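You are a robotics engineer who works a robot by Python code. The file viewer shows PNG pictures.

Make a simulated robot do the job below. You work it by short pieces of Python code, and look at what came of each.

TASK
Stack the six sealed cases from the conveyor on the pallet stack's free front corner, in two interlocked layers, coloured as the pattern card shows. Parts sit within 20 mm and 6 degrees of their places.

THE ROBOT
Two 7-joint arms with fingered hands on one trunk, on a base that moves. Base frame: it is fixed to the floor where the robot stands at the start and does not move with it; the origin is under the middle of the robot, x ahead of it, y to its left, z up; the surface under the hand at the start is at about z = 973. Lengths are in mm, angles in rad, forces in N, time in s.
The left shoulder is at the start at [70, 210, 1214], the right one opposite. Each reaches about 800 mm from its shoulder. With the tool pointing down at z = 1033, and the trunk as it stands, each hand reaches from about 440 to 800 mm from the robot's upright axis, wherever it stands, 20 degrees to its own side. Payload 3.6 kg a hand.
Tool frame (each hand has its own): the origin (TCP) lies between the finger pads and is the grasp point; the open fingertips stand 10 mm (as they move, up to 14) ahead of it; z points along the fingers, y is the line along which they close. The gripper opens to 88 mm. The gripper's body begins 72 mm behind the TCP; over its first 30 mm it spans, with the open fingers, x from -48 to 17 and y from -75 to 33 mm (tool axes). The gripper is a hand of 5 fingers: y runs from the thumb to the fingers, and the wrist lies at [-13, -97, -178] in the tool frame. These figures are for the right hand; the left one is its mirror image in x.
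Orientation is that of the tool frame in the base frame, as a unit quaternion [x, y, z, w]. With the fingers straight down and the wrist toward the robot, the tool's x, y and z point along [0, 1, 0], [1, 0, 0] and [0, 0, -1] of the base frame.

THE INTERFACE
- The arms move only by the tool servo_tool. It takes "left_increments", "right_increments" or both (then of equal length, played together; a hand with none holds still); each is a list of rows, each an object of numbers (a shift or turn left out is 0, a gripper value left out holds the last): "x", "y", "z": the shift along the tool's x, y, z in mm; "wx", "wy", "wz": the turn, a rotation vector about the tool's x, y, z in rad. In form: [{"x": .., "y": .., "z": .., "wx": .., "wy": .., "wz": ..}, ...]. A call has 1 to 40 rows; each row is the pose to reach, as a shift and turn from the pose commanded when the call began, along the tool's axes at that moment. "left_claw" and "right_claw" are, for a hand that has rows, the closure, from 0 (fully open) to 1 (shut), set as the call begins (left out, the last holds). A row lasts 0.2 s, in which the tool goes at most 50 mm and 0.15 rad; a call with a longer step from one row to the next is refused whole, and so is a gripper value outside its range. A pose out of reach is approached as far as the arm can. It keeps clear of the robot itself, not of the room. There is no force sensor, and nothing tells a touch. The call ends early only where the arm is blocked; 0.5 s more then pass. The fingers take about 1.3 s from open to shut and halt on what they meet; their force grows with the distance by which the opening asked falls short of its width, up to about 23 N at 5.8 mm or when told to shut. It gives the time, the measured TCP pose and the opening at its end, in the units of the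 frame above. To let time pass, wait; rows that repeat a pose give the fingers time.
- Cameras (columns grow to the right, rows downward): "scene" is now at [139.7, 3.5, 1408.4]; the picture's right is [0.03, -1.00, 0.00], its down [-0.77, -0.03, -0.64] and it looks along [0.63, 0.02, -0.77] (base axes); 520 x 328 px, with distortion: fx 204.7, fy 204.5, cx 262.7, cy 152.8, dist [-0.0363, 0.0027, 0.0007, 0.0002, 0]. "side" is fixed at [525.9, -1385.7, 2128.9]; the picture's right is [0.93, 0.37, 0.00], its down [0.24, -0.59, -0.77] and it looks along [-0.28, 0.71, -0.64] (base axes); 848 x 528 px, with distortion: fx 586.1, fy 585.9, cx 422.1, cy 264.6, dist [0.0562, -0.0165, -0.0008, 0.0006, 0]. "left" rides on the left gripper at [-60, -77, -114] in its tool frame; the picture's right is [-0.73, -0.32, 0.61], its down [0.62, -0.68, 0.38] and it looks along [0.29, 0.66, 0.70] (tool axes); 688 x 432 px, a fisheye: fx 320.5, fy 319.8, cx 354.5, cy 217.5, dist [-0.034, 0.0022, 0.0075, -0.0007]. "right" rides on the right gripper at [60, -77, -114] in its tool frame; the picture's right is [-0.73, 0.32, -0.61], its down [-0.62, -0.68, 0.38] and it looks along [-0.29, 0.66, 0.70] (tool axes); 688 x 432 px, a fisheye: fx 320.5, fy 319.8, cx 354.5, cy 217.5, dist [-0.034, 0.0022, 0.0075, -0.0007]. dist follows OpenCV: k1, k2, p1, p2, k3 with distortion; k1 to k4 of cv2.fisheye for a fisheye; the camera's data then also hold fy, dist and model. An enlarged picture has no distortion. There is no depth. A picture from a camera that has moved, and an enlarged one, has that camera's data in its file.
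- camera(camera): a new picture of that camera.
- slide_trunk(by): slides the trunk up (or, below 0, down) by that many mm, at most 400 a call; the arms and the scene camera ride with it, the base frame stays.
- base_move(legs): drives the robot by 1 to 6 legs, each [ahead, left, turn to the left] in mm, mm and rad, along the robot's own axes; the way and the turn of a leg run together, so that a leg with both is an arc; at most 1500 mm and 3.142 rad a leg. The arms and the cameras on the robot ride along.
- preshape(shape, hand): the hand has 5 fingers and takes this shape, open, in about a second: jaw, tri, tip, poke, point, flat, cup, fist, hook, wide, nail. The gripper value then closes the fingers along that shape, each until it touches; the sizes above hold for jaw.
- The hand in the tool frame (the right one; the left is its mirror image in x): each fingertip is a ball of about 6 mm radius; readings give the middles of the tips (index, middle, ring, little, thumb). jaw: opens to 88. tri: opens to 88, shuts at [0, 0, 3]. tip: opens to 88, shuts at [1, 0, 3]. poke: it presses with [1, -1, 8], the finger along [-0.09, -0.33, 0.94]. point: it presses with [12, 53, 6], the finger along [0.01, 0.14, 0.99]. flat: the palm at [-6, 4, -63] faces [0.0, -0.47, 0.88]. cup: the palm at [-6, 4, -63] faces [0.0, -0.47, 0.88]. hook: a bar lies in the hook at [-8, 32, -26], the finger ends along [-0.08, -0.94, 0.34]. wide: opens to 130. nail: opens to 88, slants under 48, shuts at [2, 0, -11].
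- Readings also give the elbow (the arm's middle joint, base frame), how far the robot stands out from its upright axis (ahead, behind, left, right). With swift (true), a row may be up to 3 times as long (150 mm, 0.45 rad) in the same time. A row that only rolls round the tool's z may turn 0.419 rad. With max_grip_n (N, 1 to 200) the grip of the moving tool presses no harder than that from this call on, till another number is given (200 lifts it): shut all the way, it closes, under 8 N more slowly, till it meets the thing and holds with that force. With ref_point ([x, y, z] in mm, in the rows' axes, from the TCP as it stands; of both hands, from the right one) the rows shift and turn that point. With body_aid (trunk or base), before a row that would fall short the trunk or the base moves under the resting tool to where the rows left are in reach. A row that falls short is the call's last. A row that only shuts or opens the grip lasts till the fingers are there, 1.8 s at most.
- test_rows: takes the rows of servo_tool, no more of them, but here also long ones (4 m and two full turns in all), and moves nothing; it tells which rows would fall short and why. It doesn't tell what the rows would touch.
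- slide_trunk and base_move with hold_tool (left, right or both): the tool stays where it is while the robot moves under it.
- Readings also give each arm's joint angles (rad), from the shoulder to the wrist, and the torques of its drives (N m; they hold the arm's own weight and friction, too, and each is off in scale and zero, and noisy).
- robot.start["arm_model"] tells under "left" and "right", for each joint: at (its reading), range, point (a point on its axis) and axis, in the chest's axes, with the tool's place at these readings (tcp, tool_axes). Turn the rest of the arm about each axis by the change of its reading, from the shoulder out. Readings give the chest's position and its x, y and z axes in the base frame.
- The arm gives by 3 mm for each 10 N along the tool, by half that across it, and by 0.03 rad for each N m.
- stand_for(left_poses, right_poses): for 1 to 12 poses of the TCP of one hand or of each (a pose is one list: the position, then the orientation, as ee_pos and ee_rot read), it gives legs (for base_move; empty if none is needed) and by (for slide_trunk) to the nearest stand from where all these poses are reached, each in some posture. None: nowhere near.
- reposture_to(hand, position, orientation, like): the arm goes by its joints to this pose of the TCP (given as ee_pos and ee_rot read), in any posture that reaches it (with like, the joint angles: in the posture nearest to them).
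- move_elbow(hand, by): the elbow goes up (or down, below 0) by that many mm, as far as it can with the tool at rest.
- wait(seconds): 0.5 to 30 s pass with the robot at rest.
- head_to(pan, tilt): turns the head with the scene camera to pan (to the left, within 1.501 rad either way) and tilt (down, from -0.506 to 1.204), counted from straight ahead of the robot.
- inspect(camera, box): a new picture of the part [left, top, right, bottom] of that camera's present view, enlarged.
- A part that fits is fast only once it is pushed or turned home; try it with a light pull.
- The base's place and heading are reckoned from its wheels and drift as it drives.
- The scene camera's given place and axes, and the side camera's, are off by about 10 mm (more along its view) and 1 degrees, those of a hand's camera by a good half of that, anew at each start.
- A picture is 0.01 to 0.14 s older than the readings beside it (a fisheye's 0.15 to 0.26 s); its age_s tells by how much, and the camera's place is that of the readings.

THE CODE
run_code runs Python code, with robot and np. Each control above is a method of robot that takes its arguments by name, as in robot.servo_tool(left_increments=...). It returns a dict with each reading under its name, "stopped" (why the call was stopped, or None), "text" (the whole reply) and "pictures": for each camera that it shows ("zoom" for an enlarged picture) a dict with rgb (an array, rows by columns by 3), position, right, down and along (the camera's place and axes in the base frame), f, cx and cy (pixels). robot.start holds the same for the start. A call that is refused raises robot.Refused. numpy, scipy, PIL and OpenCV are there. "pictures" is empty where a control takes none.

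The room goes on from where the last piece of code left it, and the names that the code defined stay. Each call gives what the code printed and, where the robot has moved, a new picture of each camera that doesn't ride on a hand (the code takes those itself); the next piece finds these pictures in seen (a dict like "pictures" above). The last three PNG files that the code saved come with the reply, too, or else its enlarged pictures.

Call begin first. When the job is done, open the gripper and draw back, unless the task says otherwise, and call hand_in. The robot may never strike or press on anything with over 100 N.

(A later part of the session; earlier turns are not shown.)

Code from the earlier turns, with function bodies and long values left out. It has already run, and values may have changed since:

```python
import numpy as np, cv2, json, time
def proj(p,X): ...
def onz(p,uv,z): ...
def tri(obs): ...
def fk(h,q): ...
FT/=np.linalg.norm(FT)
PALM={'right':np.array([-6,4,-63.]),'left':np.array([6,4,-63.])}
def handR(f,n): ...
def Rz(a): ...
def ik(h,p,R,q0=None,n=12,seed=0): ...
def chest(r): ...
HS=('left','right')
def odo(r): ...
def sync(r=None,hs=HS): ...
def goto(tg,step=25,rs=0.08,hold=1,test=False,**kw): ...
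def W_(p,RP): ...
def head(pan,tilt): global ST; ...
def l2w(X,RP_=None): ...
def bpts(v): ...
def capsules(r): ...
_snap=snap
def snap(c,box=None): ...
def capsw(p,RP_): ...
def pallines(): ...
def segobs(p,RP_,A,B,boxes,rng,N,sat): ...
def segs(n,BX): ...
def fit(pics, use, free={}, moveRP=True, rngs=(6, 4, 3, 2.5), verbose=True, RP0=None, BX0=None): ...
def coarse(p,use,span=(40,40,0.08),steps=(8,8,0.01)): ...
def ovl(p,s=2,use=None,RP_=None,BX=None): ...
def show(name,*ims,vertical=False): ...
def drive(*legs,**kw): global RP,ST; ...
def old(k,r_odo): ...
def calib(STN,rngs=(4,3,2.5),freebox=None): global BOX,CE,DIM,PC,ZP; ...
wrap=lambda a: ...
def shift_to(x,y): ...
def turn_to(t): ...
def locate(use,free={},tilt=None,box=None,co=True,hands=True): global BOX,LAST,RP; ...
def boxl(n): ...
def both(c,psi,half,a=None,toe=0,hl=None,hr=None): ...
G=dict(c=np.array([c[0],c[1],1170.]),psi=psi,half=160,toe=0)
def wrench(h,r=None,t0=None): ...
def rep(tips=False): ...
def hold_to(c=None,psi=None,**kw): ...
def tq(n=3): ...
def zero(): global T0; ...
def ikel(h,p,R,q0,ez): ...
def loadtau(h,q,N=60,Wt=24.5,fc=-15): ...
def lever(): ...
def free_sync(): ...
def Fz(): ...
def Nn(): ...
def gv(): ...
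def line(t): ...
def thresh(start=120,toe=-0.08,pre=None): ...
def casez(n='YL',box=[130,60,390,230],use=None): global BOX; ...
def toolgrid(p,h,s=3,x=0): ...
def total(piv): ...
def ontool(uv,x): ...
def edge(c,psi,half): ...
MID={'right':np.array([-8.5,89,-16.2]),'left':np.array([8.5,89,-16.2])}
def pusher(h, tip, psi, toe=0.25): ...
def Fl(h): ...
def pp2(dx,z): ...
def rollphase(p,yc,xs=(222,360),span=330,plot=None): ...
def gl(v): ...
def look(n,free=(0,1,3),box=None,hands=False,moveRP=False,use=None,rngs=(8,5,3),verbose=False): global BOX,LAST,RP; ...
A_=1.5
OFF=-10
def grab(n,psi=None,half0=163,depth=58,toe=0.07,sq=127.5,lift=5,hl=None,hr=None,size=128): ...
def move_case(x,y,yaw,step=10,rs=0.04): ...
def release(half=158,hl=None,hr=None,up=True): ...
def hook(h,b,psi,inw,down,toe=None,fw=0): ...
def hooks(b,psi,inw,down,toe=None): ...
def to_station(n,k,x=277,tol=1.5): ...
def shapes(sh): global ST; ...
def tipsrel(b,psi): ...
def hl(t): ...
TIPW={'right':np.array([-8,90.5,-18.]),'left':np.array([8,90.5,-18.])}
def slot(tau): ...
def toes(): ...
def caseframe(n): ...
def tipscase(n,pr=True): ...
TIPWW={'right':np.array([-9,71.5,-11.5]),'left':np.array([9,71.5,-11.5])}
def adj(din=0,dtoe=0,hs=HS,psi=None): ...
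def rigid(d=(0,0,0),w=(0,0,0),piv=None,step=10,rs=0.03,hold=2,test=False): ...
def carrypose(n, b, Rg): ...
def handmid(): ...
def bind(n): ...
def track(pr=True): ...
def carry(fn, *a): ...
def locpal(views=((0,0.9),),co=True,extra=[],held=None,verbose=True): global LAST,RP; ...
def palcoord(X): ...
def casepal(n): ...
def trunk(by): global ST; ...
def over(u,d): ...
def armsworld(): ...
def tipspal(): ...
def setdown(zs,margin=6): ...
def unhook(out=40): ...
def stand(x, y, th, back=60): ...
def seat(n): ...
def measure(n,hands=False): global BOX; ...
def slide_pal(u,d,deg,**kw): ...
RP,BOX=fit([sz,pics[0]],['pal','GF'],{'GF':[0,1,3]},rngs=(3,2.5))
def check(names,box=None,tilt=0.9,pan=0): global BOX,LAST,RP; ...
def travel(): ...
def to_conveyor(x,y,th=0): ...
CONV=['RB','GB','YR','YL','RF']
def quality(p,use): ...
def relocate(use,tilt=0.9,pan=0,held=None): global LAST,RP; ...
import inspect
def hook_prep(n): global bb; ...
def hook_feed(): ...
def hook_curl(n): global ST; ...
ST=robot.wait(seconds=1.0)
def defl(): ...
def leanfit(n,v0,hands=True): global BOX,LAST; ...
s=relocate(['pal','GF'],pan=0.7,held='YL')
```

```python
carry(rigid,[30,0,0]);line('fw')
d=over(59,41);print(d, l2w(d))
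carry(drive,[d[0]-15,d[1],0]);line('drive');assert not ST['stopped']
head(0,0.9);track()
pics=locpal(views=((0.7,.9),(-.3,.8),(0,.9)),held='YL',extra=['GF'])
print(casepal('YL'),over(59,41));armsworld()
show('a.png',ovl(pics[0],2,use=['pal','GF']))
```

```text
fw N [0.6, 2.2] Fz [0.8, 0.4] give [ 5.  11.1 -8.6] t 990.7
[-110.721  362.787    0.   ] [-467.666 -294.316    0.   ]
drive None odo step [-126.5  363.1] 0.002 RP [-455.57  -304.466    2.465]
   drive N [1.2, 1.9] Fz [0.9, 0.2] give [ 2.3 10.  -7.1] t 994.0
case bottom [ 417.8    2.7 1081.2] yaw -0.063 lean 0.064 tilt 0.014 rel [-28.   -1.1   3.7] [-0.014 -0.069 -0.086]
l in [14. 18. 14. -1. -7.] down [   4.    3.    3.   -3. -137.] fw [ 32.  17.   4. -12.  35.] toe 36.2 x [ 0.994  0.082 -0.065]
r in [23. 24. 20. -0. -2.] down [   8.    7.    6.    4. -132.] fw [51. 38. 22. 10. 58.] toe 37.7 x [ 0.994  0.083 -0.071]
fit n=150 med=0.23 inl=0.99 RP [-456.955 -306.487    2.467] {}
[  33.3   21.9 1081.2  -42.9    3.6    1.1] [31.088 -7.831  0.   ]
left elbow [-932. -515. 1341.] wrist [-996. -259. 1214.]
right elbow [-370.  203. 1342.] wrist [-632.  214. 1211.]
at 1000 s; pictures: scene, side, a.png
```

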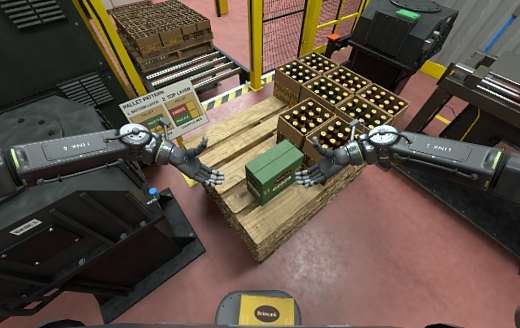

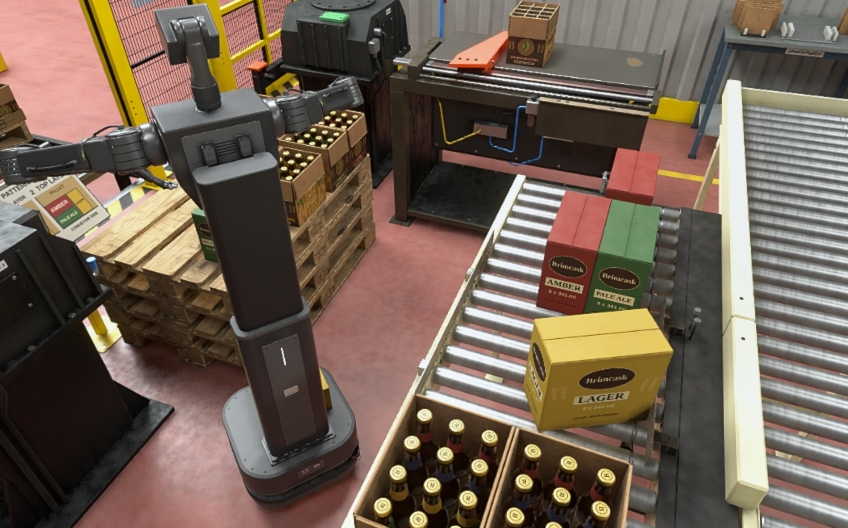

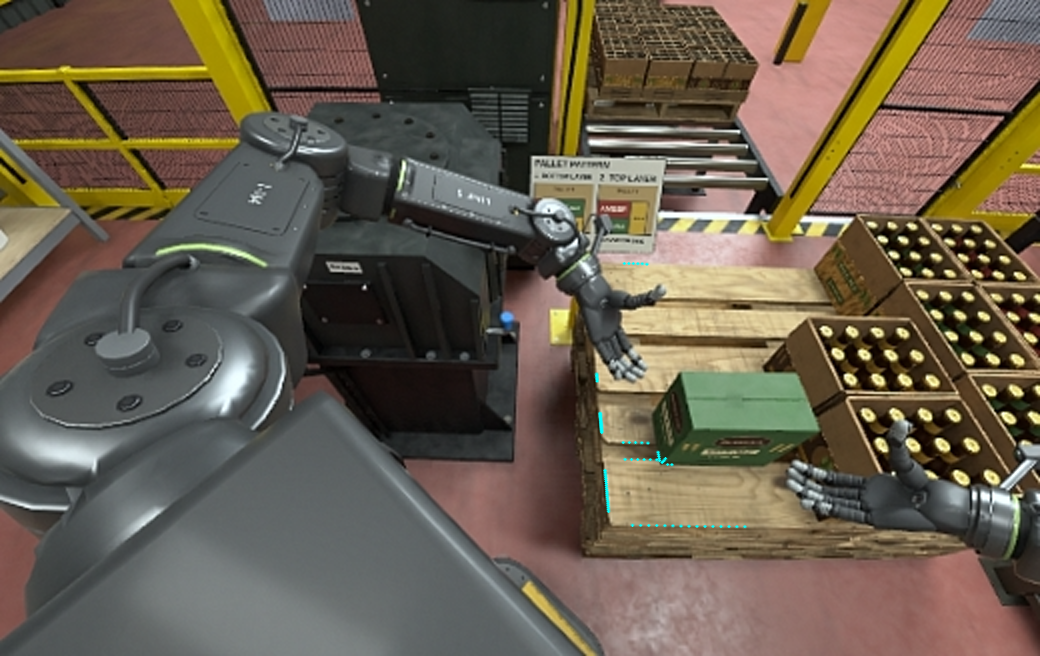

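```python
sync()
head(0,1.2);s=snap('scene');z=snap('scene',[190,190,350,328])
sd=snap('side');z2=snap('side',[200,330,400,520])
show('a.png',cv2.resize(s['rgb'],None,fx=2,fy=2,interpolation=cv2.INTER_CUBIC))
show('b.png',z['rgb'],z2['rgb'])
print(ST['text'][:1500])
```

```text
t: 1001.5
left_ee_pos: [-902.6, -111.7, 1144.9]
left_ee_rot: [-0.632, 0.157, -0.278, 0.706]
left_grip_width: 129.6
left_shape: wide
left_fingertips: [[-4.7, 70.1, -13.0], [10.2, 71.4, -10.6], [23.3, 70.9, -15.1], [38.2, 64.3, -30.9], [-0.6, -71.4, -13.5]]
left_joint angles: [1.25, 1.028, -1.756, 1.719, -0.525, 0.773, -1.553]
left_joint torques: [10.04, 1.52, 5.87, 1.1, 0.44, 0.09, 0.05]
left_elbow: [-939.4, -520.2, 1341.2]
right_ee_pos: [-775.3, 62.0, 1144.0]
right_ee_rot: [-0.251, -0.596, 0.737, 0.197]
right_grip_width: 129.9
right_shape: wide
right_fingertips: [[5.1, 70.4, -13.3], [-8.2, 70.7, -10.9], [-24.2, 70.9, -13.8], [-38.1, 66.0, -32.3], [-0.2, -71.1, -13.0]]
right_joint angles: [1.276, 1.002, -1.791, 1.672, -0.475, 0.815, -1.6]
right_joint torques: [11.42, 3.22, 5.73, -0.18, 0.54, -0.07, -0.04]
right_elbow: [-392.7, 205.9, 1341.6]
trunk travel left (down, up): [-940.0, 0.0]
robot x, y, heading: [-468.9, -304.2, 2.486]
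stands out: [556.0, 267.0, 527.0, 524.0]
chest position: [-472.6, -303.7, 1403.1]
chest axes: [[-0.7938, 0.6081, -0.0031], [-0.6081, -0.7938, 0.0002], [-0.0023, 0.002, 1.0]]
head pan, tilt: [0.0, 1.199]
at 1002 s; pictures: scene, side, a.png, b.png
```

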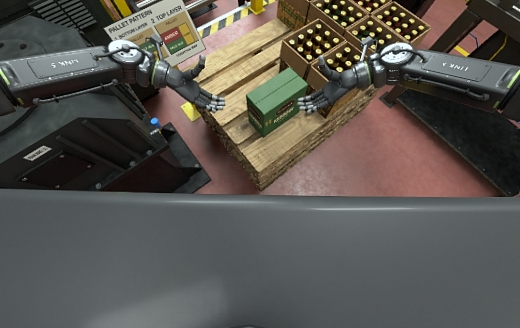

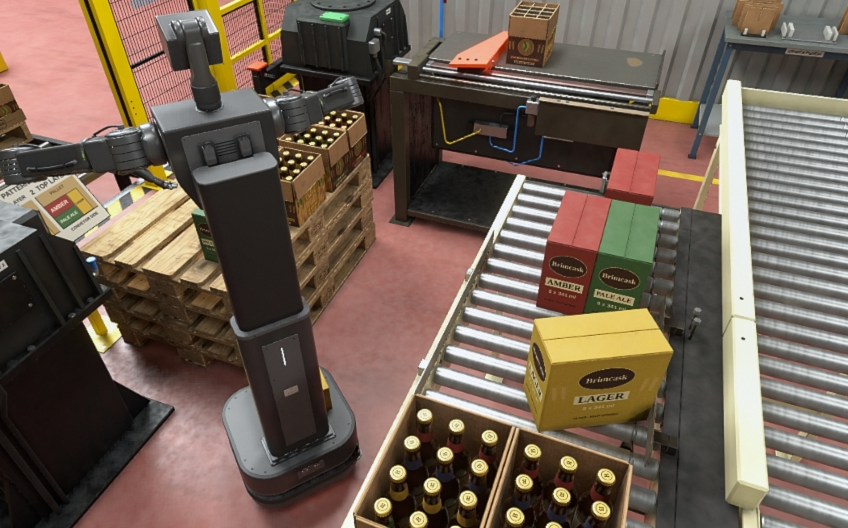

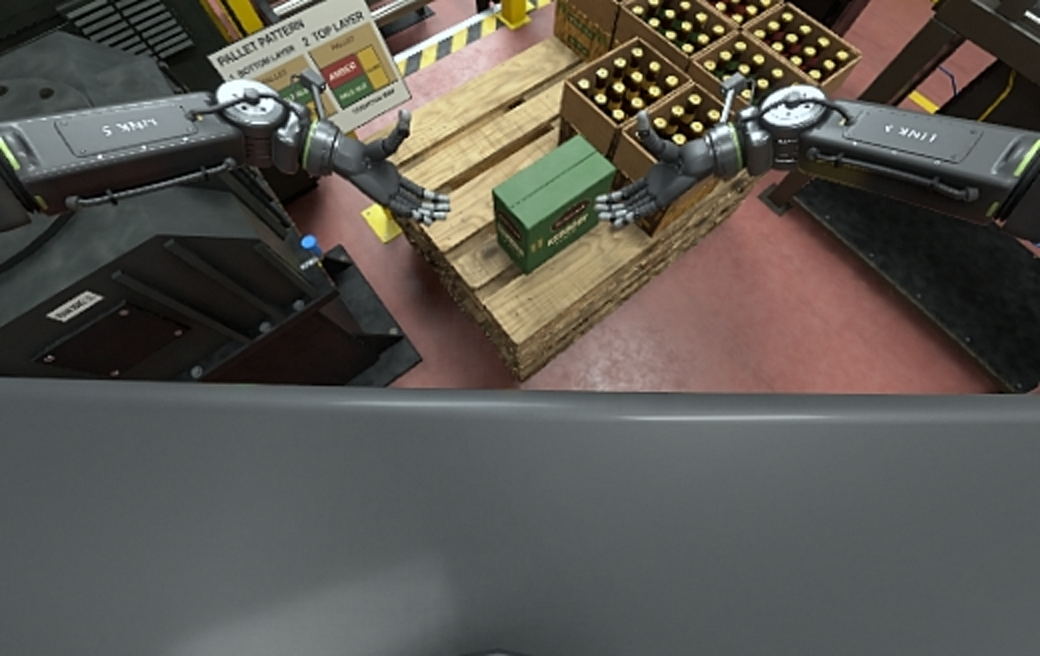

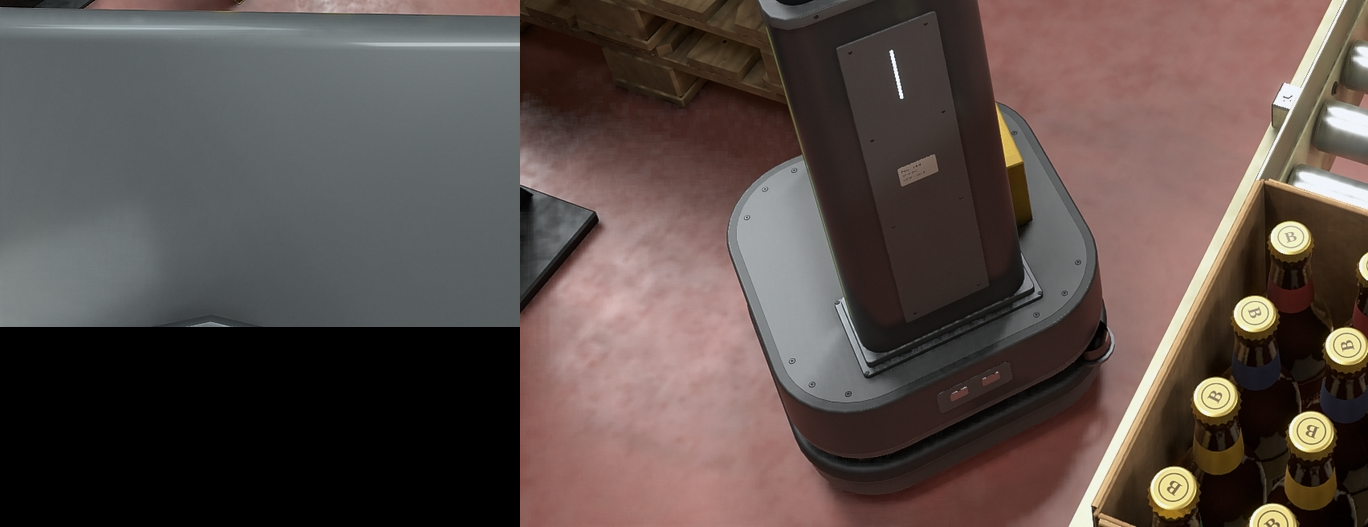

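```python
head(0,0.85);s=snap('scene');z=snap('scene',[200,260,330,328])
show('a.png',cv2.resize(s['rgb'],None,fx=2,fy=2,interpolation=cv2.INTER_CUBIC),cv2.resize(z['rgb'],None,fx=2,fy=2),vertical=True)
show('b.png',snap('left')['rgb'],snap('right')['rgb'])
print(s['position'],s['along'])
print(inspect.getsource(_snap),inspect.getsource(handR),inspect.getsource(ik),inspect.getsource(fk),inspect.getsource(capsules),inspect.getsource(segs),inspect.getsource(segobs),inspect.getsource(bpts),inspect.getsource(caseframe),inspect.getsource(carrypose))
print(A_,OFF,PALM,MID,FT)
import json
am=robot.start['arm_model']['right']
print(am)
```

```text
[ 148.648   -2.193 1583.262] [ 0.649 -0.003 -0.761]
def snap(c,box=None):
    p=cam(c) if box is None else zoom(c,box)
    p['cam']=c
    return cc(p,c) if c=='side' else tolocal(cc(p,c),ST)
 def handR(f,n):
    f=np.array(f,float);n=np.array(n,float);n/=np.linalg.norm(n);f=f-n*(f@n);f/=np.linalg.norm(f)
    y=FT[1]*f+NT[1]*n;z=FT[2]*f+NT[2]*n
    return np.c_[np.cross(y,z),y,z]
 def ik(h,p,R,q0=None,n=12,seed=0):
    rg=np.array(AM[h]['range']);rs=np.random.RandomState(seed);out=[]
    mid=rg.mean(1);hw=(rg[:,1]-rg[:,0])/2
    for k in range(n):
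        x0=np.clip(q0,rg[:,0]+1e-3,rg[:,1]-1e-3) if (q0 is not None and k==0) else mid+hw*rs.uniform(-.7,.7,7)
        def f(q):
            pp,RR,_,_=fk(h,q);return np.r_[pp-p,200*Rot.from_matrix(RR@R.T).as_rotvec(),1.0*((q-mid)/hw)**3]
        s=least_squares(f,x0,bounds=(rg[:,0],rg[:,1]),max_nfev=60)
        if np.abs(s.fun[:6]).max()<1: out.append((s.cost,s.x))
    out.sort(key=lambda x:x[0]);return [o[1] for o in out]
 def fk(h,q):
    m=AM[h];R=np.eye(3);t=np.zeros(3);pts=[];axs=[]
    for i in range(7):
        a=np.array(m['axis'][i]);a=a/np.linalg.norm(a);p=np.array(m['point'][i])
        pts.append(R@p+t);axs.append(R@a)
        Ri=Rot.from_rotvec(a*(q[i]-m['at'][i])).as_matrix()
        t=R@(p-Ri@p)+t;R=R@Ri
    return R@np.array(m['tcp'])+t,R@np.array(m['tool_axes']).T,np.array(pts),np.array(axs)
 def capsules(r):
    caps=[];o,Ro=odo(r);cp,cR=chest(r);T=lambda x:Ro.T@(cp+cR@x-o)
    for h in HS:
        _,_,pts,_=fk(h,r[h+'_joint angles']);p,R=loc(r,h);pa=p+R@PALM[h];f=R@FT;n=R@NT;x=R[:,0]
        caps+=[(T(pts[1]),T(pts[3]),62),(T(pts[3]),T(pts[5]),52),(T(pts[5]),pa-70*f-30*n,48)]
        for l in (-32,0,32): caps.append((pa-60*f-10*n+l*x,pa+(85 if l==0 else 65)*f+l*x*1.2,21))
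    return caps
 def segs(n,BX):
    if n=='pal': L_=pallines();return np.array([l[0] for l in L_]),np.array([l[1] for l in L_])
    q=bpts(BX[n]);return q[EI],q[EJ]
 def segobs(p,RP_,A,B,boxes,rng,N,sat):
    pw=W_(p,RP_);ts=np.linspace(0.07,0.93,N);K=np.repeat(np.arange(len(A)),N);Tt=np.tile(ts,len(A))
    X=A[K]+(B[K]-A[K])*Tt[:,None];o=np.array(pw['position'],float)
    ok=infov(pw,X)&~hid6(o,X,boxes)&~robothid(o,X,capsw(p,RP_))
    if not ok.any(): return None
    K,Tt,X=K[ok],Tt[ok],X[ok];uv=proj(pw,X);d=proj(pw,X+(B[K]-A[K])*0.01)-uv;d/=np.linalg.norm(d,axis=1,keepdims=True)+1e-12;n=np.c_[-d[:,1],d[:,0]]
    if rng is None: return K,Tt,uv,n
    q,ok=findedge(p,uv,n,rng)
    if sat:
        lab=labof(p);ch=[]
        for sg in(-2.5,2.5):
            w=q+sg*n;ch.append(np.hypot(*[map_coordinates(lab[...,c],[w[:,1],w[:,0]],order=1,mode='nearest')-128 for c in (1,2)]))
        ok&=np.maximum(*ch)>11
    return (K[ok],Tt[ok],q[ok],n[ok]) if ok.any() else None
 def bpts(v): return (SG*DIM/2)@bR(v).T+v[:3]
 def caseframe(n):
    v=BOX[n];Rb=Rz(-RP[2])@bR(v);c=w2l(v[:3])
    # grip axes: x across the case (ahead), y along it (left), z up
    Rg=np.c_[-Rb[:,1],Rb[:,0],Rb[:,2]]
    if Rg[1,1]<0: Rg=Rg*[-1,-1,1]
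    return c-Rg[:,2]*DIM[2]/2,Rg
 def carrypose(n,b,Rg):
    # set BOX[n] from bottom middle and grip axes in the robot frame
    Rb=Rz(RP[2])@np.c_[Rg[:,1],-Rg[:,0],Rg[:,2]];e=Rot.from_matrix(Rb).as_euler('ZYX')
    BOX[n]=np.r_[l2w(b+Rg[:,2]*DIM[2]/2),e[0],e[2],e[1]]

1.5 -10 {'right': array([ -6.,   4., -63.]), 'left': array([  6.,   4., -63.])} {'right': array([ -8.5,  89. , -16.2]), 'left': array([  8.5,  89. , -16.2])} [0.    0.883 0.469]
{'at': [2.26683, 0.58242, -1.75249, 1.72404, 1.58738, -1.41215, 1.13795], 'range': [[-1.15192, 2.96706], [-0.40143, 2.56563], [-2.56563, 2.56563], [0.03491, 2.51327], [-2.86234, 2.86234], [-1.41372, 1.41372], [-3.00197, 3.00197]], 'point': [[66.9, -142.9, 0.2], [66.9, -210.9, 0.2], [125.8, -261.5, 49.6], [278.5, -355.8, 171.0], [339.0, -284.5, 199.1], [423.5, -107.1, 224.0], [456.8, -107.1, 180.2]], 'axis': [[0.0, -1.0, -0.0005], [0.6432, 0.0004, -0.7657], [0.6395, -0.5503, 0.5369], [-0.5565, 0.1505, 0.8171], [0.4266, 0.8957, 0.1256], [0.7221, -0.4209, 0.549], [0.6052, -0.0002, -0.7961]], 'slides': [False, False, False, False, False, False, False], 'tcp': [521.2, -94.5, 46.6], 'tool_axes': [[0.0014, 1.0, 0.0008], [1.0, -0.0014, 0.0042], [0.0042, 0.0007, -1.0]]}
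at 1003 s; pictures: scene, side, a.png, b.png
```

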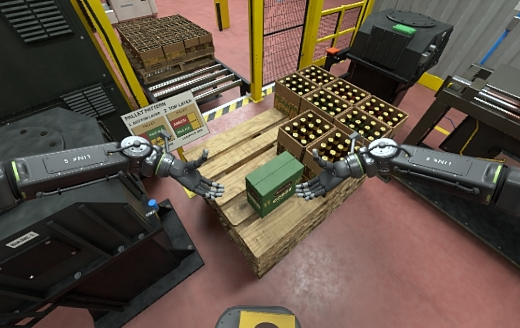

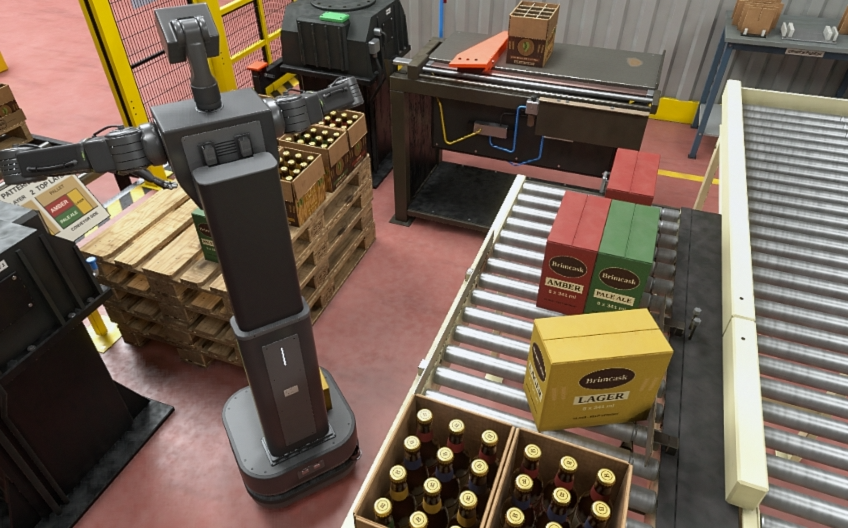

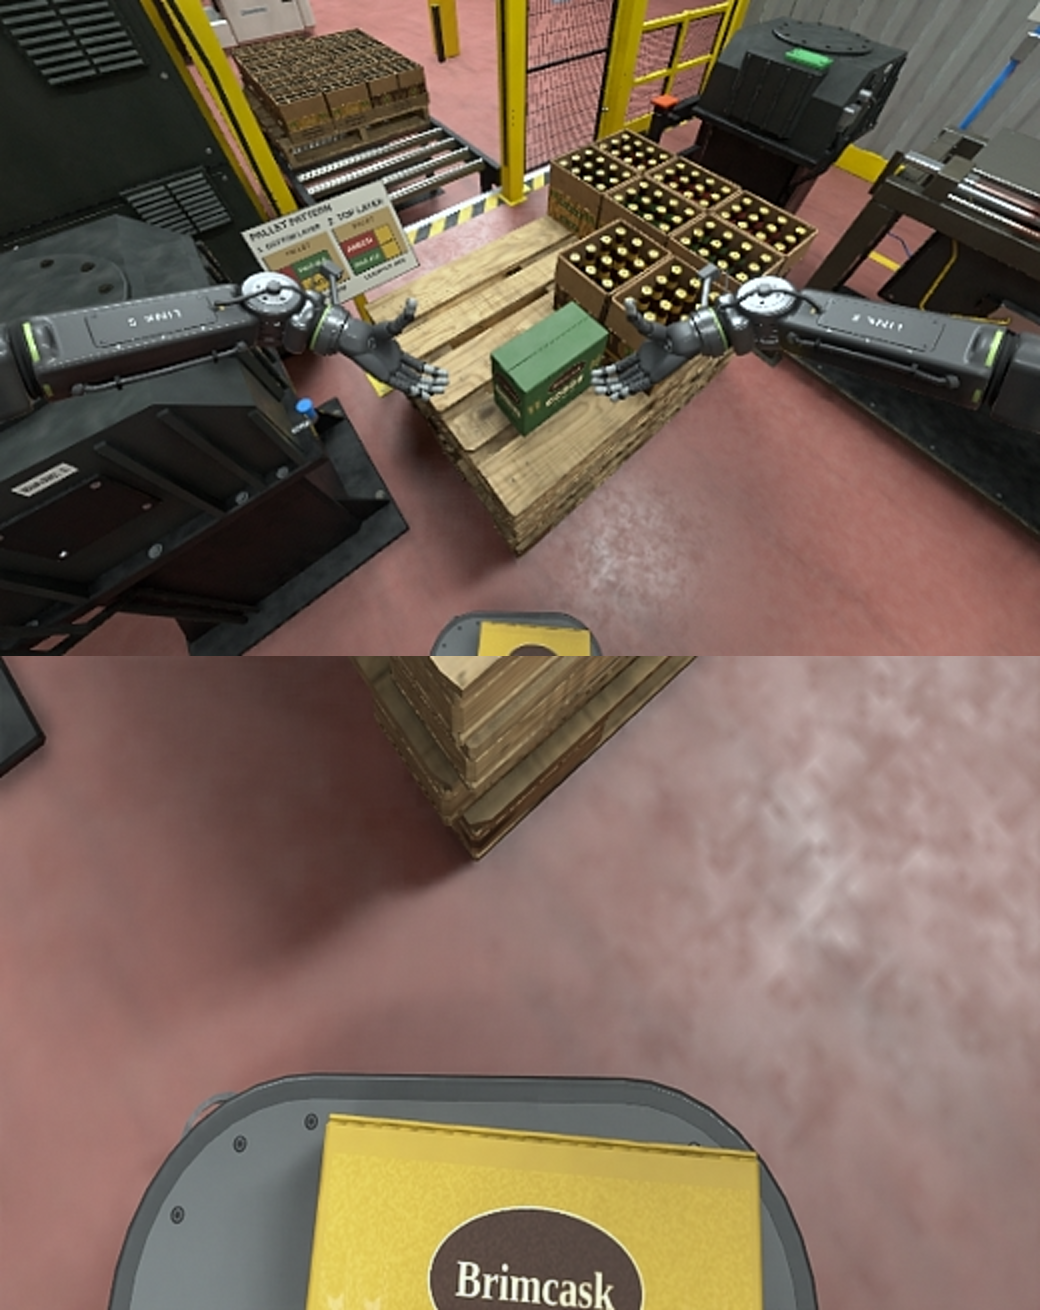

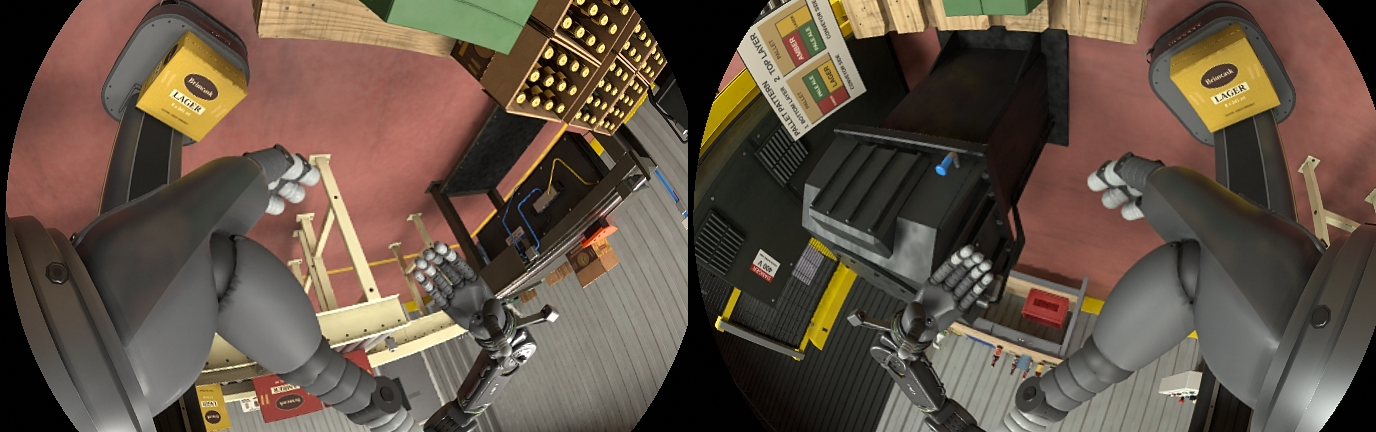

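```python
head(0,0.93)
P0=snap('scene');PL=snap('left');PR=snap('right')
ZL_=snap('left',[90,0,270,160]);ZR_=snap('right',[440,0,620,160]);ZS=snap('scene',[205,265,315,328]);SD=snap('side',[200,330,400,520])
show('a.png',ZL_['rgb'],ZR_['rgb']);show('b.png',ZS['rgb'],SD['rgb'])
print([p['rgb'].shape for p in (ZL_,ZR_,ZS,SD)])
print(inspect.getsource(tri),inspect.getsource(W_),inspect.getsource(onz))
```

```text
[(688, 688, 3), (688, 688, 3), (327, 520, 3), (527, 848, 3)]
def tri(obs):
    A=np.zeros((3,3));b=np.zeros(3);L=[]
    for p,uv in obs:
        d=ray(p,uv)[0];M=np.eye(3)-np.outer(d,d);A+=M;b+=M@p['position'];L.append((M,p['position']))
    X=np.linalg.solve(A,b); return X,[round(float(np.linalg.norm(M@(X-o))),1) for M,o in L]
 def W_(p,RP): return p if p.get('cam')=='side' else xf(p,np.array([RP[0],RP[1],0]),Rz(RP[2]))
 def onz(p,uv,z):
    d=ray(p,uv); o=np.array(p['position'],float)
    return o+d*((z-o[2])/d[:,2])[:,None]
at 1004 s; pictures: scene, side, a.png, b.png
```

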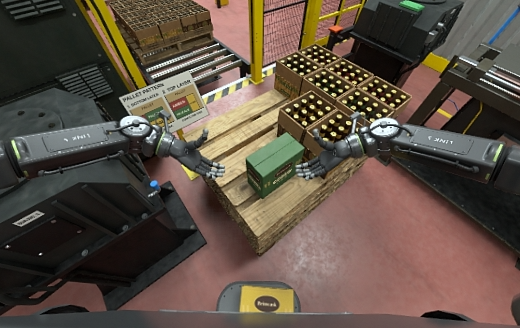

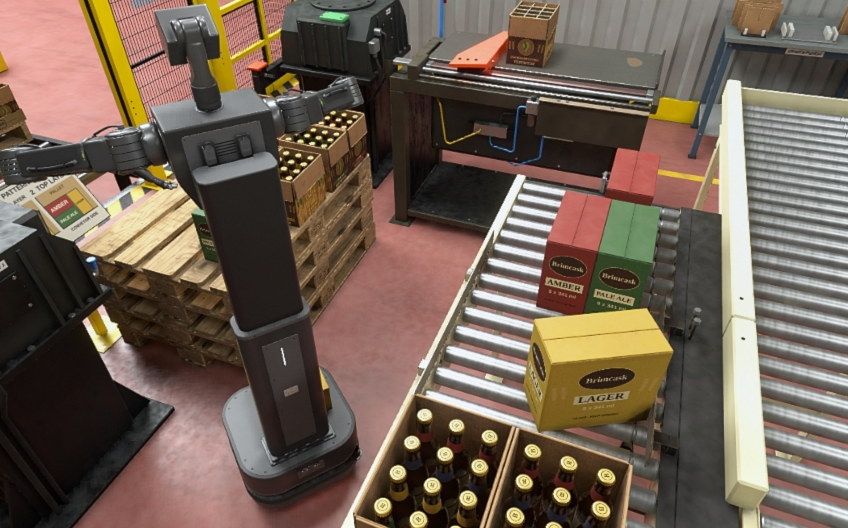

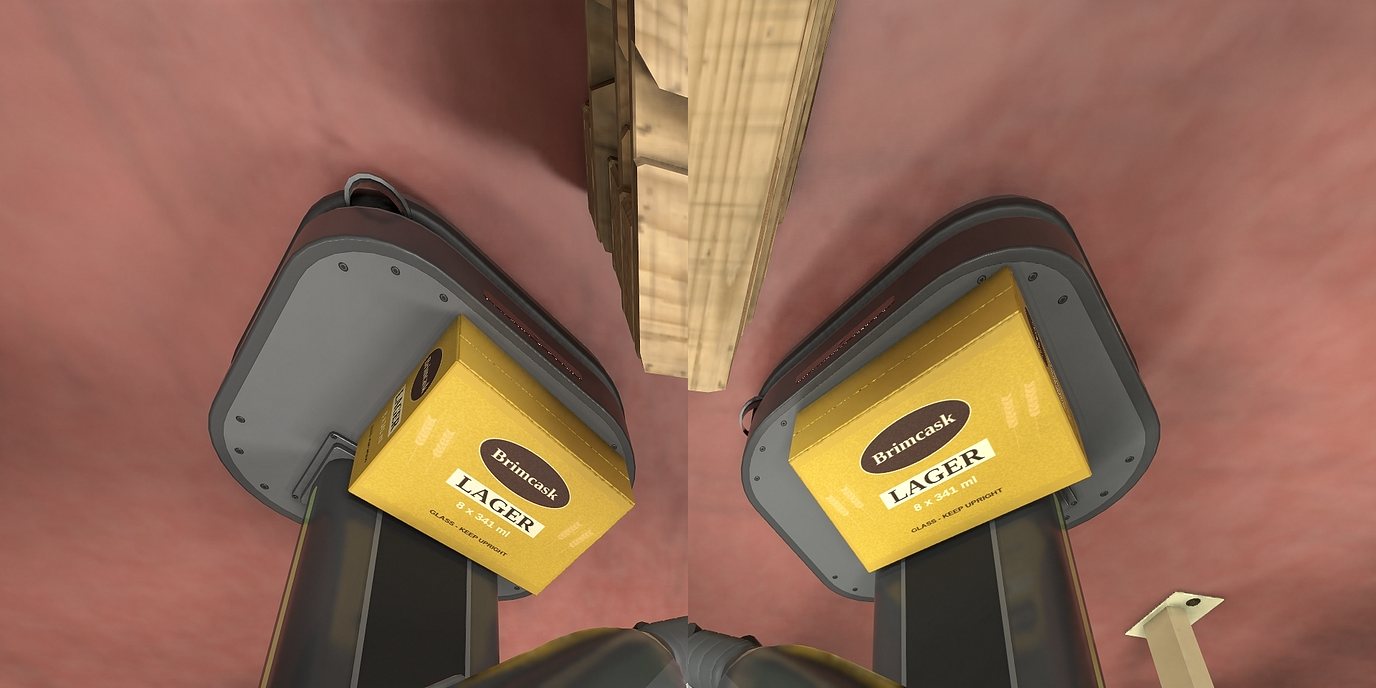

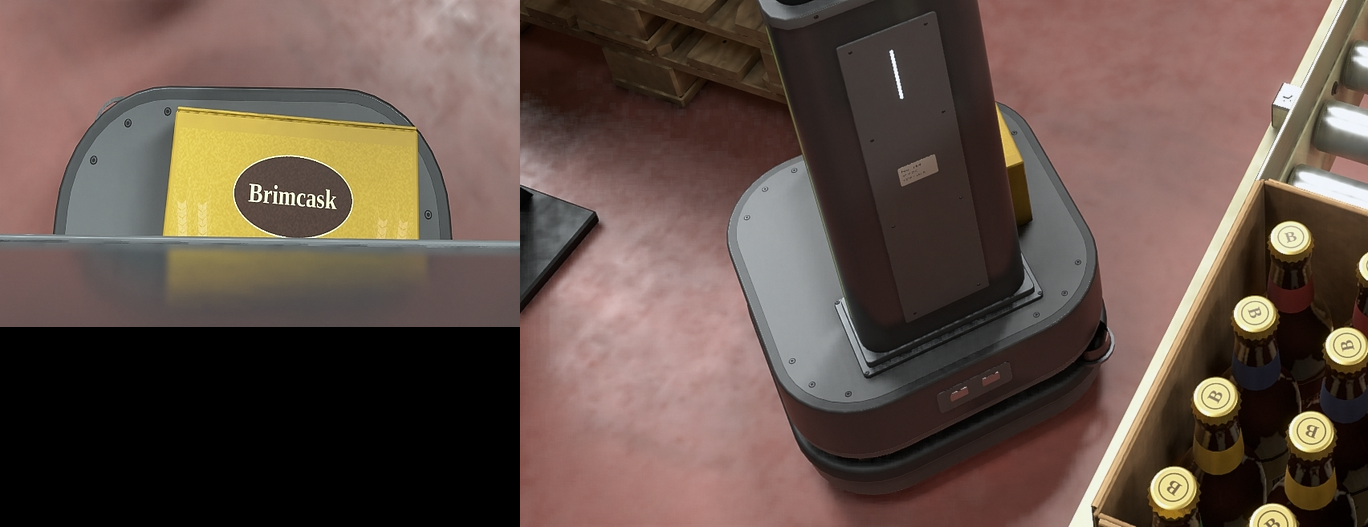

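```python
cor={'FL':[(ZL_,(456,360)),(ZR_,(789-688,460)),(ZS,(177,111))],'FR':[(ZL_,(634,504)),(ZR_,(1023-688,307)),(ZS,(416,130))],
 'BL':[(ZL_,(349,491)),(ZR_,(870-688,572))],'BR':[(ZL_,(537,595)),(ZR_,(1091-688,474))],'FLlow':[(ZL_,(460,314)),(ZR_,(799-688,405))],'FRlow':[(ZL_,(626,459)),(ZR_,(1007-688,268))],
 'screw1':[(ZL_,(444,297)),(ZR_,(782-688,423)),(ZS,(167,111))],'screw2':[(ZL_,(395,271)),(ZR_,(762-688,450)),(ZS,(127,122))],'screw3':[(ZL_,(343,267)),(ZR_,(759-688,478)),(ZS,(93,160))]}
for k,o in cor.items():
    X,e=tri([(p,np.array([uv],float)) for p,uv in o]);print(k,X.round(),e)
zd=tri([(p,np.array([uv],float)) for p,uv in cor['screw2']])[0][2]
print('outline L',onz(ZL_,np.array([(209,420),(215,395),(290,270),(310,245),(345,235),(400,245),(440,272),(500,320),(560,380),(220,458),(262,502)],float),zd).round())
print('outline S',onz(ZS,np.array([(54,230),(62,175),(90,122),(125,96),(160,87),(260,88),(345,90),(400,112),(435,160),(451,230)],float),zd).round())
print('column',onz(ZL_,np.array([(335,431),(292,494),(330,460),(315,490)],float),zd+8).round())
ZD=zd
```

```text
FL [193.  85. 375.] [4.0, 2.8, 2.3]
FR [ 179. -170.  372.] [4.3, 2.7, 1.7]
BL [-31.  96. 385.] [4.4, 4.4]
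BR [ -43. -155.  386.] [3.6, 3.6]
FLlow [196.  81. 241.] [0.4, 0.4]
FRlow [ 188. -166.  270.] [6.0, 6.0]
screw1 [198. 105. 254.] [5.9, 3.8, 3.2]
screw2 [186. 150. 258.] [5.9, 4.1, 2.2]
screw3 [148. 184. 252.] [5.8, 4.7, 1.5]
outline L [[-114.  216.  258.]
 [ -77.  221.  258.]
 [ 116.  215.  258.]
 [ 154.  211.  258.]
 [ 188.  194.  258.]
 [ 220.  156.  258.]
 [ 226.  118.  258.]
 [ 229.   50.  258.]
 [ 220.  -37.  258.]
 [-160.  194.  258.]
 [-198.  142.  258.]]
outline S [[  84.  220.  258.]
 [ 133.  218.  258.]
 [ 183.  193.  258.]
 [ 209.  155.  258.]
 [ 219.  114.  258.]
 [ 219.   -4.  258.]
 [ 219. -104.  258.]
 [ 198. -168.  258.]
 [ 152. -205.  258.]
 [  90. -217.  258.]]
column [[ -32.  121.  266.]
 [-157.  123.  266.]
 [ -76.  110.  266.]
 [-133.  106.  266.]]
at 1004 s; pictures: none, as the robot has not moved
```

```python
YLD=np.array([75,-37,ZD+64,-0.05])   # the fallen case, in the robot's frame
lost=BOX.pop('YL')
head(0,0.9)
goto(both([440,0,1348],0,205,a=1.4,toe=0.15));shapes('flat');travel()
shift_to(-390,-400);assert not ST['stopped']
turn_to(np.radians(-45));sync()
s=relocate(CONV,pan=0.7,tilt=0.75)
head(0,0.93)
show('a.png',ovl(s,2,use=CONV))
uv=proj(snap('side'),np.array([l2w([50,0,300])]))[0];print(uv)
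show('b.png',snap('side',[int(uv[0]-100),int(uv[1]-80),int(uv[0]+100),int(uv[1]+70)])['rgb'])
```

```text
drive None odo step [-107.5   29.9] 0.002 RP [-391.663 -396.945    2.469]
drive None odo step [-3.5  7.3] 3.08 RP [-393.513 -404.811   -0.734]
located [-396.396 -408.145   -0.799] was [-393.513 -404.811   -0.734] quality 0.88
[289.404 445.217]
at 1047 s; pictures: scene, side, a.png, b.png
```

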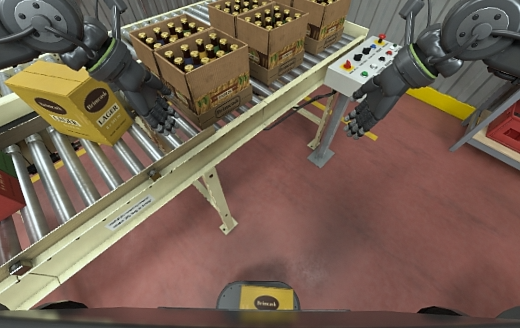

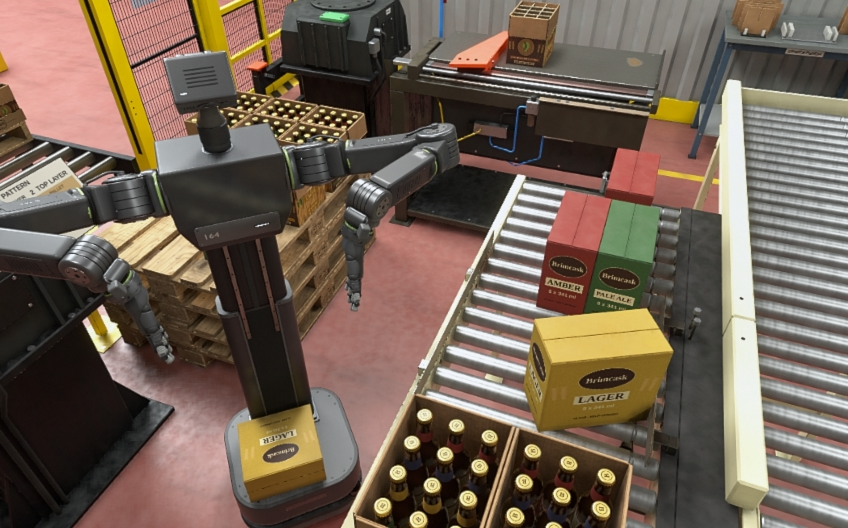

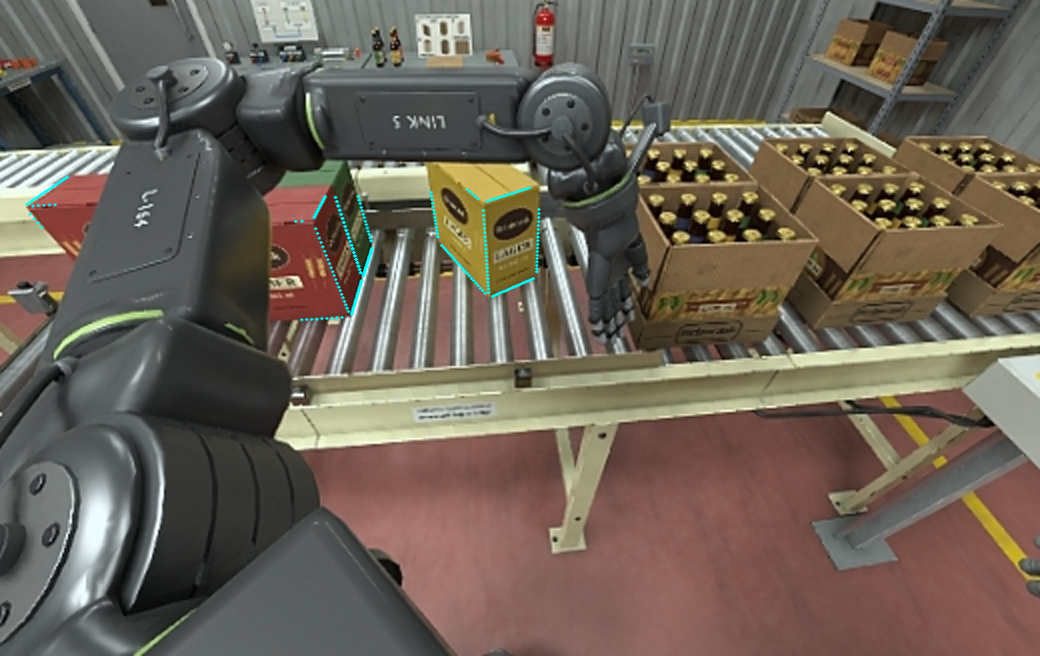

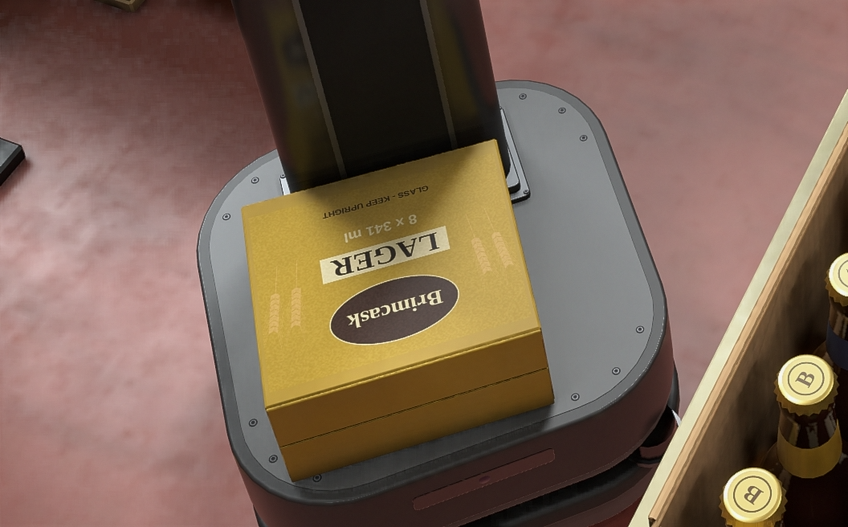

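```python
shift_to(-485,-480);sync()
s=relocate(CONV,pan=0.8,tilt=0.7);head(0,0.93)
armsworld()
cp,cR=chest(ST);o,Ro=odo(ST);print('chest local',Ro.T@(cp-o))
def ikshow(tg,cz,q0=None):
    out={}
    for h,(p,R) in tg.items():
        pc=p-np.array([-4,0,cz]);sol=ik(h,pc,R,q0=(q0 or {}).get(h),n=6)
        if not sol: print(h,'none');continue
        q=sol[0];pts=fk(h,q)[2]+[-4,0,cz];out[h]=q
        print(h,q.round(2),'elbow',pts[3].round(),'wrist',pts[5].round(),'elbow w',l2w(pts[3]).round())
    return out
for cz in (950,850):
  for c,a in (([150,-37,345],1.57),([150,-37,330],2.2),([270,0,330],2.2),([126,0,455],0.63),([126,0,455],0.0)):
    print(cz,c,a);ikshow(both(c,0,135,a=a,toe=.07),cz)
print('hook at right corner')
for cz in (900,800,700):
    b=np.array([168,-168,255.]);print(cz);ikshow({h:(lambda p,R:(p+R@(TIPW[h]-TIPWW[h]),R))(*hook(h,b,-np.pi/4,20,8,toe=np.radians(38))) for h in HS},cz)
```

```text
drive None odo step [  -9.4 -103.7] -0.004 RP [-477.303 -473.662   -0.803]
located [-479.145 -475.695   -0.802] was [-477.303 -473.662   -0.803] quality 0.89
left elbow [   7. -300. 1465.] wrist [ -30. -590. 1486.]
right elbow [-683. -960. 1469.] wrist [-391. -940. 1485.]
chest local [   2.541   -4.421 1402.4  ]
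950 [150, -37, 345] 1.57
left [-0.37  0.44 -0.75  1.52 -2.51  0.66 -1.17] elbow [-20. 321. 675.] wrist [133. 162. 484.] elbow w [-262. -238.  675.]
right [-0.24  0.71 -0.98  1.53 -2.28  0.47 -1.13] elbow [  20. -392.  704.] wrist [ 133. -236.  484.] elbow w [-747. -763.  704.]
950 [150, -37, 330] 2.2
left [ 0.28  0.48 -1.55  1.18 -1.54  0.78 -1.07] elbow [143. 326. 677.] wrist [216. 162. 446.] elbow w [-145. -352.  677.]
right [ 0.27  0.63 -1.52  1.19 -1.43  0.81 -1.25] elbow [ 135. -367.  695.] wrist [ 216. -236.  446.] elbow w [-649. -828.  695.]
950 [270, 0, 330] 2.2
left [ 0.52  0.37 -1.63  0.8  -1.17  0.98 -1.37] elbow [209. 293. 692.] wrist [336. 199. 446.] elbow w [-124. -422.  692.]
right [ 0.52  0.37 -1.63  0.8  -1.17  0.98 -1.37] elbow [ 209. -294.  692.] wrist [ 336. -199.  446.] elbow w [-545. -830.  692.]
950 [126, 0, 455] 0.63
left [-0.37  0.81 -1.28  1.77  1.5   0.73  0.74] elbow [-13. 413. 731.] wrist [ -0. 199. 531.] elbow w [-191. -180.  731.]
right [-0.37  0.81 -1.28  1.77  1.5   0.73  0.74] elbow [ -13. -413.  730.] wrist [  -0. -199.  531.] elbow w [-785. -754.  730.]
950 [126, 0, 455] 0.0
left [-0.58  0.48 -0.85  1.31  0.48  1.1   1.17] elbow [-74. 333. 703.] wrist [-23. 199. 448.] elbow w [-291. -191.  703.]
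right [-0.58  0.48 -0.85  1.31  0.49  1.1   1.17] elbow [ -74. -334.  703.] wrist [ -23. -199.  448.] elbow w [-771. -655.  703.]
850 [150, -37, 345] 1.57
left [-0.69  0.28 -0.38  1.98  0.48 -1.06  1.84] elbow [-104.  286.  603.] wrist [133. 162. 484.] elbow w [-346. -202.  603.]
right [-0.48  0.84 -0.72  1.99 -2.46  0.71 -0.93] elbow [ -17. -427.  646.] wrist [ 133. -236.  484.] elbow w [-798. -760.  646.]
850 [150, -37, 330] 2.2
left [ 0.39  0.72 -1.61  1.72 -1.74  0.82 -0.65] elbow [157. 390. 619.] wrist [216. 162. 446.] elbow w [ -89. -317.  619.]
right [ 0.35  0.89 -1.56  1.73 -1.61  0.83 -0.88] elbow [ 137. -432.  649.] wrist [ 216. -236.  446.] elbow w [-694. -875.  649.]
850 [270, 0, 330] 2.2
left [ 0.67  0.67 -1.69  1.44 -1.32  0.93 -0.97] elbow [221. 378. 646.] wrist [336. 199. 446.] elbow w [ -54. -371.  646.]
right [ 0.67  0.67 -1.69  1.44 -1.32  0.93 -0.96] elbow [ 221. -379.  646.] wrist [ 336. -199.  446.] elbow w [-598. -898.  646.]
850 [126, 0, 455] 0.63
left [-0.4   1.01 -1.34  2.19  1.72  0.83  0.43] elbow [ -4. 454. 675.] wrist [ -0. 199. 531.] elbow w [-155. -157.  675.]
right [-0.4   1.01 -1.34  2.19  1.73  0.83  0.42] elbow [  -4. -455.  674.] wrist [  -0. -199.  531.] elbow w [-809. -789.  674.]
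850 [126, 0, 455] 0.0
left [-0.6   0.79 -1.07  1.83  0.83  1.04  0.79] elbow [-56. 410. 649.] wrist [-23. 199. 448.] elbow w [-224. -150.  649.]
right [-0.59  0.79 -1.07  1.83  0.84  1.04  0.79] elbow [ -56. -411.  648.] wrist [ -23. -199.  448.] elbow w [-813. -721.  648.]
hook at right corner
900
left none
right [-0.24  0.79 -1.52  0.99 -2.27 -1.11 -0.31] elbow [   9. -408.  670.] wrist [ -47. -378.  384.] elbow w [-766. -766.  670.]
800
left [ 0.7   0.2  -1.69  1.05 -0.94  1.04 -2.03] elbow [259. 243. 565.] wrist [378.  47. 384.] elbow w [-124. -493.  565.]
right [-0.32  1.14 -1.49  1.58  0.98  1.    2.58] elbow [  17. -477.  652.] wrist [ -47. -378.  384.] elbow w [-810. -819.  652.]
700
left [ 0.87  0.38 -1.69  1.51 -0.99  0.95 -1.71] elbow [287. 296. 507.] wrist [378.  47. 384.] elbow w [ -67. -476.  507.]
right [-0.36  1.42 -1.55  1.99  1.06  1.01  2.4 ] elbow [  38. -510.  631.] wrist [ -47. -378.  384.] elbow w [-819. -858.  631.]
at 1053 s; pictures: scene, side
```

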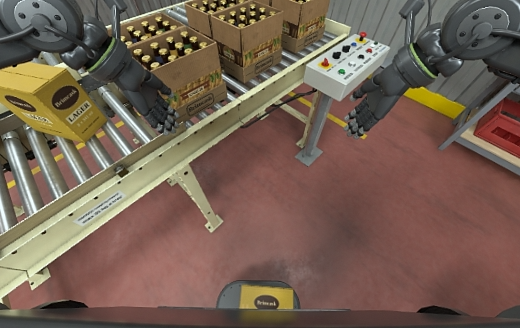

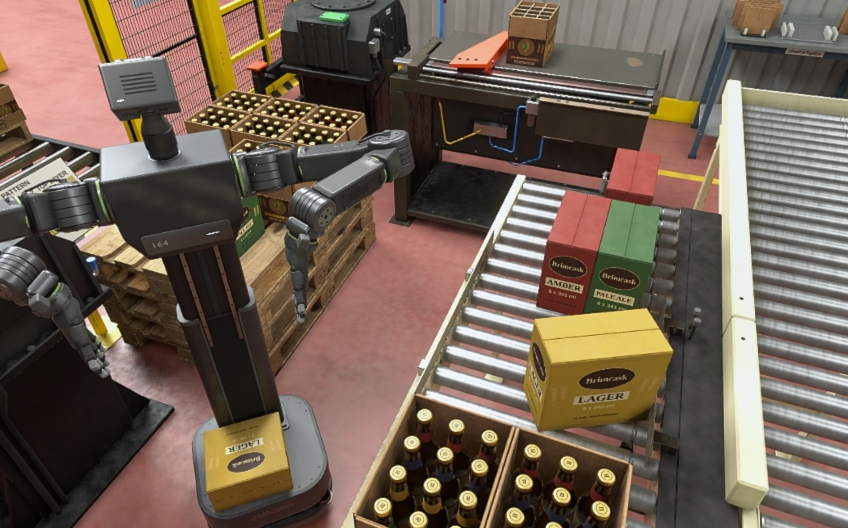

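```python
tg=both([290,-20,980],0,215,a=1.75,toe=.07)
r=goto(tg,test=True);print(r['text'][:400])
if r['text'].startswith('every row'):
    goto(tg,step=25);sync();armsworld();print(ST['left_joint angles'],ST['right_joint angles'],ST['chest position'])
    trunk(-390);sync();armsworld()
    for c,a,hf_ in (([150,-37,470],1.75,175),([150,-37,360],1.75,170),([150,-37,345],2.0,170),([150,-37,335],2.2,170)):
        print(c,a,goto(both(c,0,hf_,a=a,toe=.07),test=True)['text'][:500])
```

```text
every row is in reach
left fingertips at the last pose, as now bent (base frame): [[-142.0, -517.0, 890.0], [-159.0, -504.0, 884.0], [-171.0, -492.0, 896.0], [-181.0, -482.0, 920.0], [-117.0, -534.0, 923.0]]
right fingertips at the last pose, as now bent (base frame): [[-418.0, -830.0, 892.0], [-432.0, -816.0, 885.0], [-445.0, -806.0, 896.0], [-458.0, -797.0, 920.0], [-398.0, -853.0, 924.0]]
left elbow [   3. -314. 1316.] wrist [ -87. -510. 1119.]
right elbow [-688. -956. 1325.] wrist [-490. -897. 1117.]
[1.145, 1.052, -2.138, 2.016, -1.702, 0.515, -0.71] [1.141, 1.14, -2.138, 1.998, -1.59, 0.52, -0.885] [-481.0, -478.9, 1401.7]
trunk None -390 1012.7
left elbow [   2. -312.  926.] wrist [ -86. -508.  728.]
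right elbow [-687. -956.  936.] wrist [-490. -895.  727.]
[150, -37, 470] 1.75 every row is in reach
left fingertips at the last pose, as now bent (base frame): [[-286.0, -467.0, 381.0], [-302.0, -455.0, 375.0], [-315.0, -443.0, 387.0], [-324.0, -433.0, 411.0], [-260.0, -484.0, 414.0]]
right fingertips at the last pose, as now bent (base frame): [[-506.0, -721.0, 382.0], [-521.0, -706.0, 375.0], [-534.0, -696.0, 386.0], [-546.0, -688.0, 410.0], [-486.0, -744.0, 414.0]]
[150, -37, 360] 1.75 every row is in reach
left fingertips at the last pose, as now bent (base frame): [[-289.0, -471.0, 271.0], [-305.0, -458.0, 265.0], [-318.0, -446.0, 276.0], [-327.0, -436.0, 301.0], [-263.0, -488.0, 304.0]]
right fingertips at the last pose, as now bent (base frame): [[-503.0, -717.0, 272.0], [-518.0, -703.0, 265.0], [-531.0, -693.0, 276.0], [-544.0, -684.0, 300.0], [-484.0, -740.0, 304.0]]
[150, -37, 345] 2.0 every row is in reach
left fingertips at the last pose, as now bent (base frame): [[-305.0, -456.0, 259.0], [-322.0, -443.0, 258.0], [-332.0, -434.0, 273.0], [-337.0, -428.0, 300.0], [-275.0, -478.0, 283.0]]
right fingertips at the last pose, as now bent (base frame): [[-520.0, -703.0, 259.0], [-536.0, -688.0, 258.0], [-546.0, -680.0, 273.0], [-554.0, -675.0, 299.0], [-495.0, -730.0, 283.0]]
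[150, -37, 335] 2.2 left hand would fall short: row 13, 14 (row 13: the arm would meet the robot's body; short by 3.0 mm and 0.0 rad; no clear posture reaches the last pose from here; it does with the base -200.0 mm ahead and 0.0 to the left and the trunk moved by -150.0; it does with the tool turned by [0.14, -0.227, 0.035] rad about the base axes; with body_aid the robot looks for a place from which the rows are in reach)
right hand would fall short: row 13 (row 13: the arm would meet the robot's body; short by 3
at 1063 s; pictures: scene, side
```

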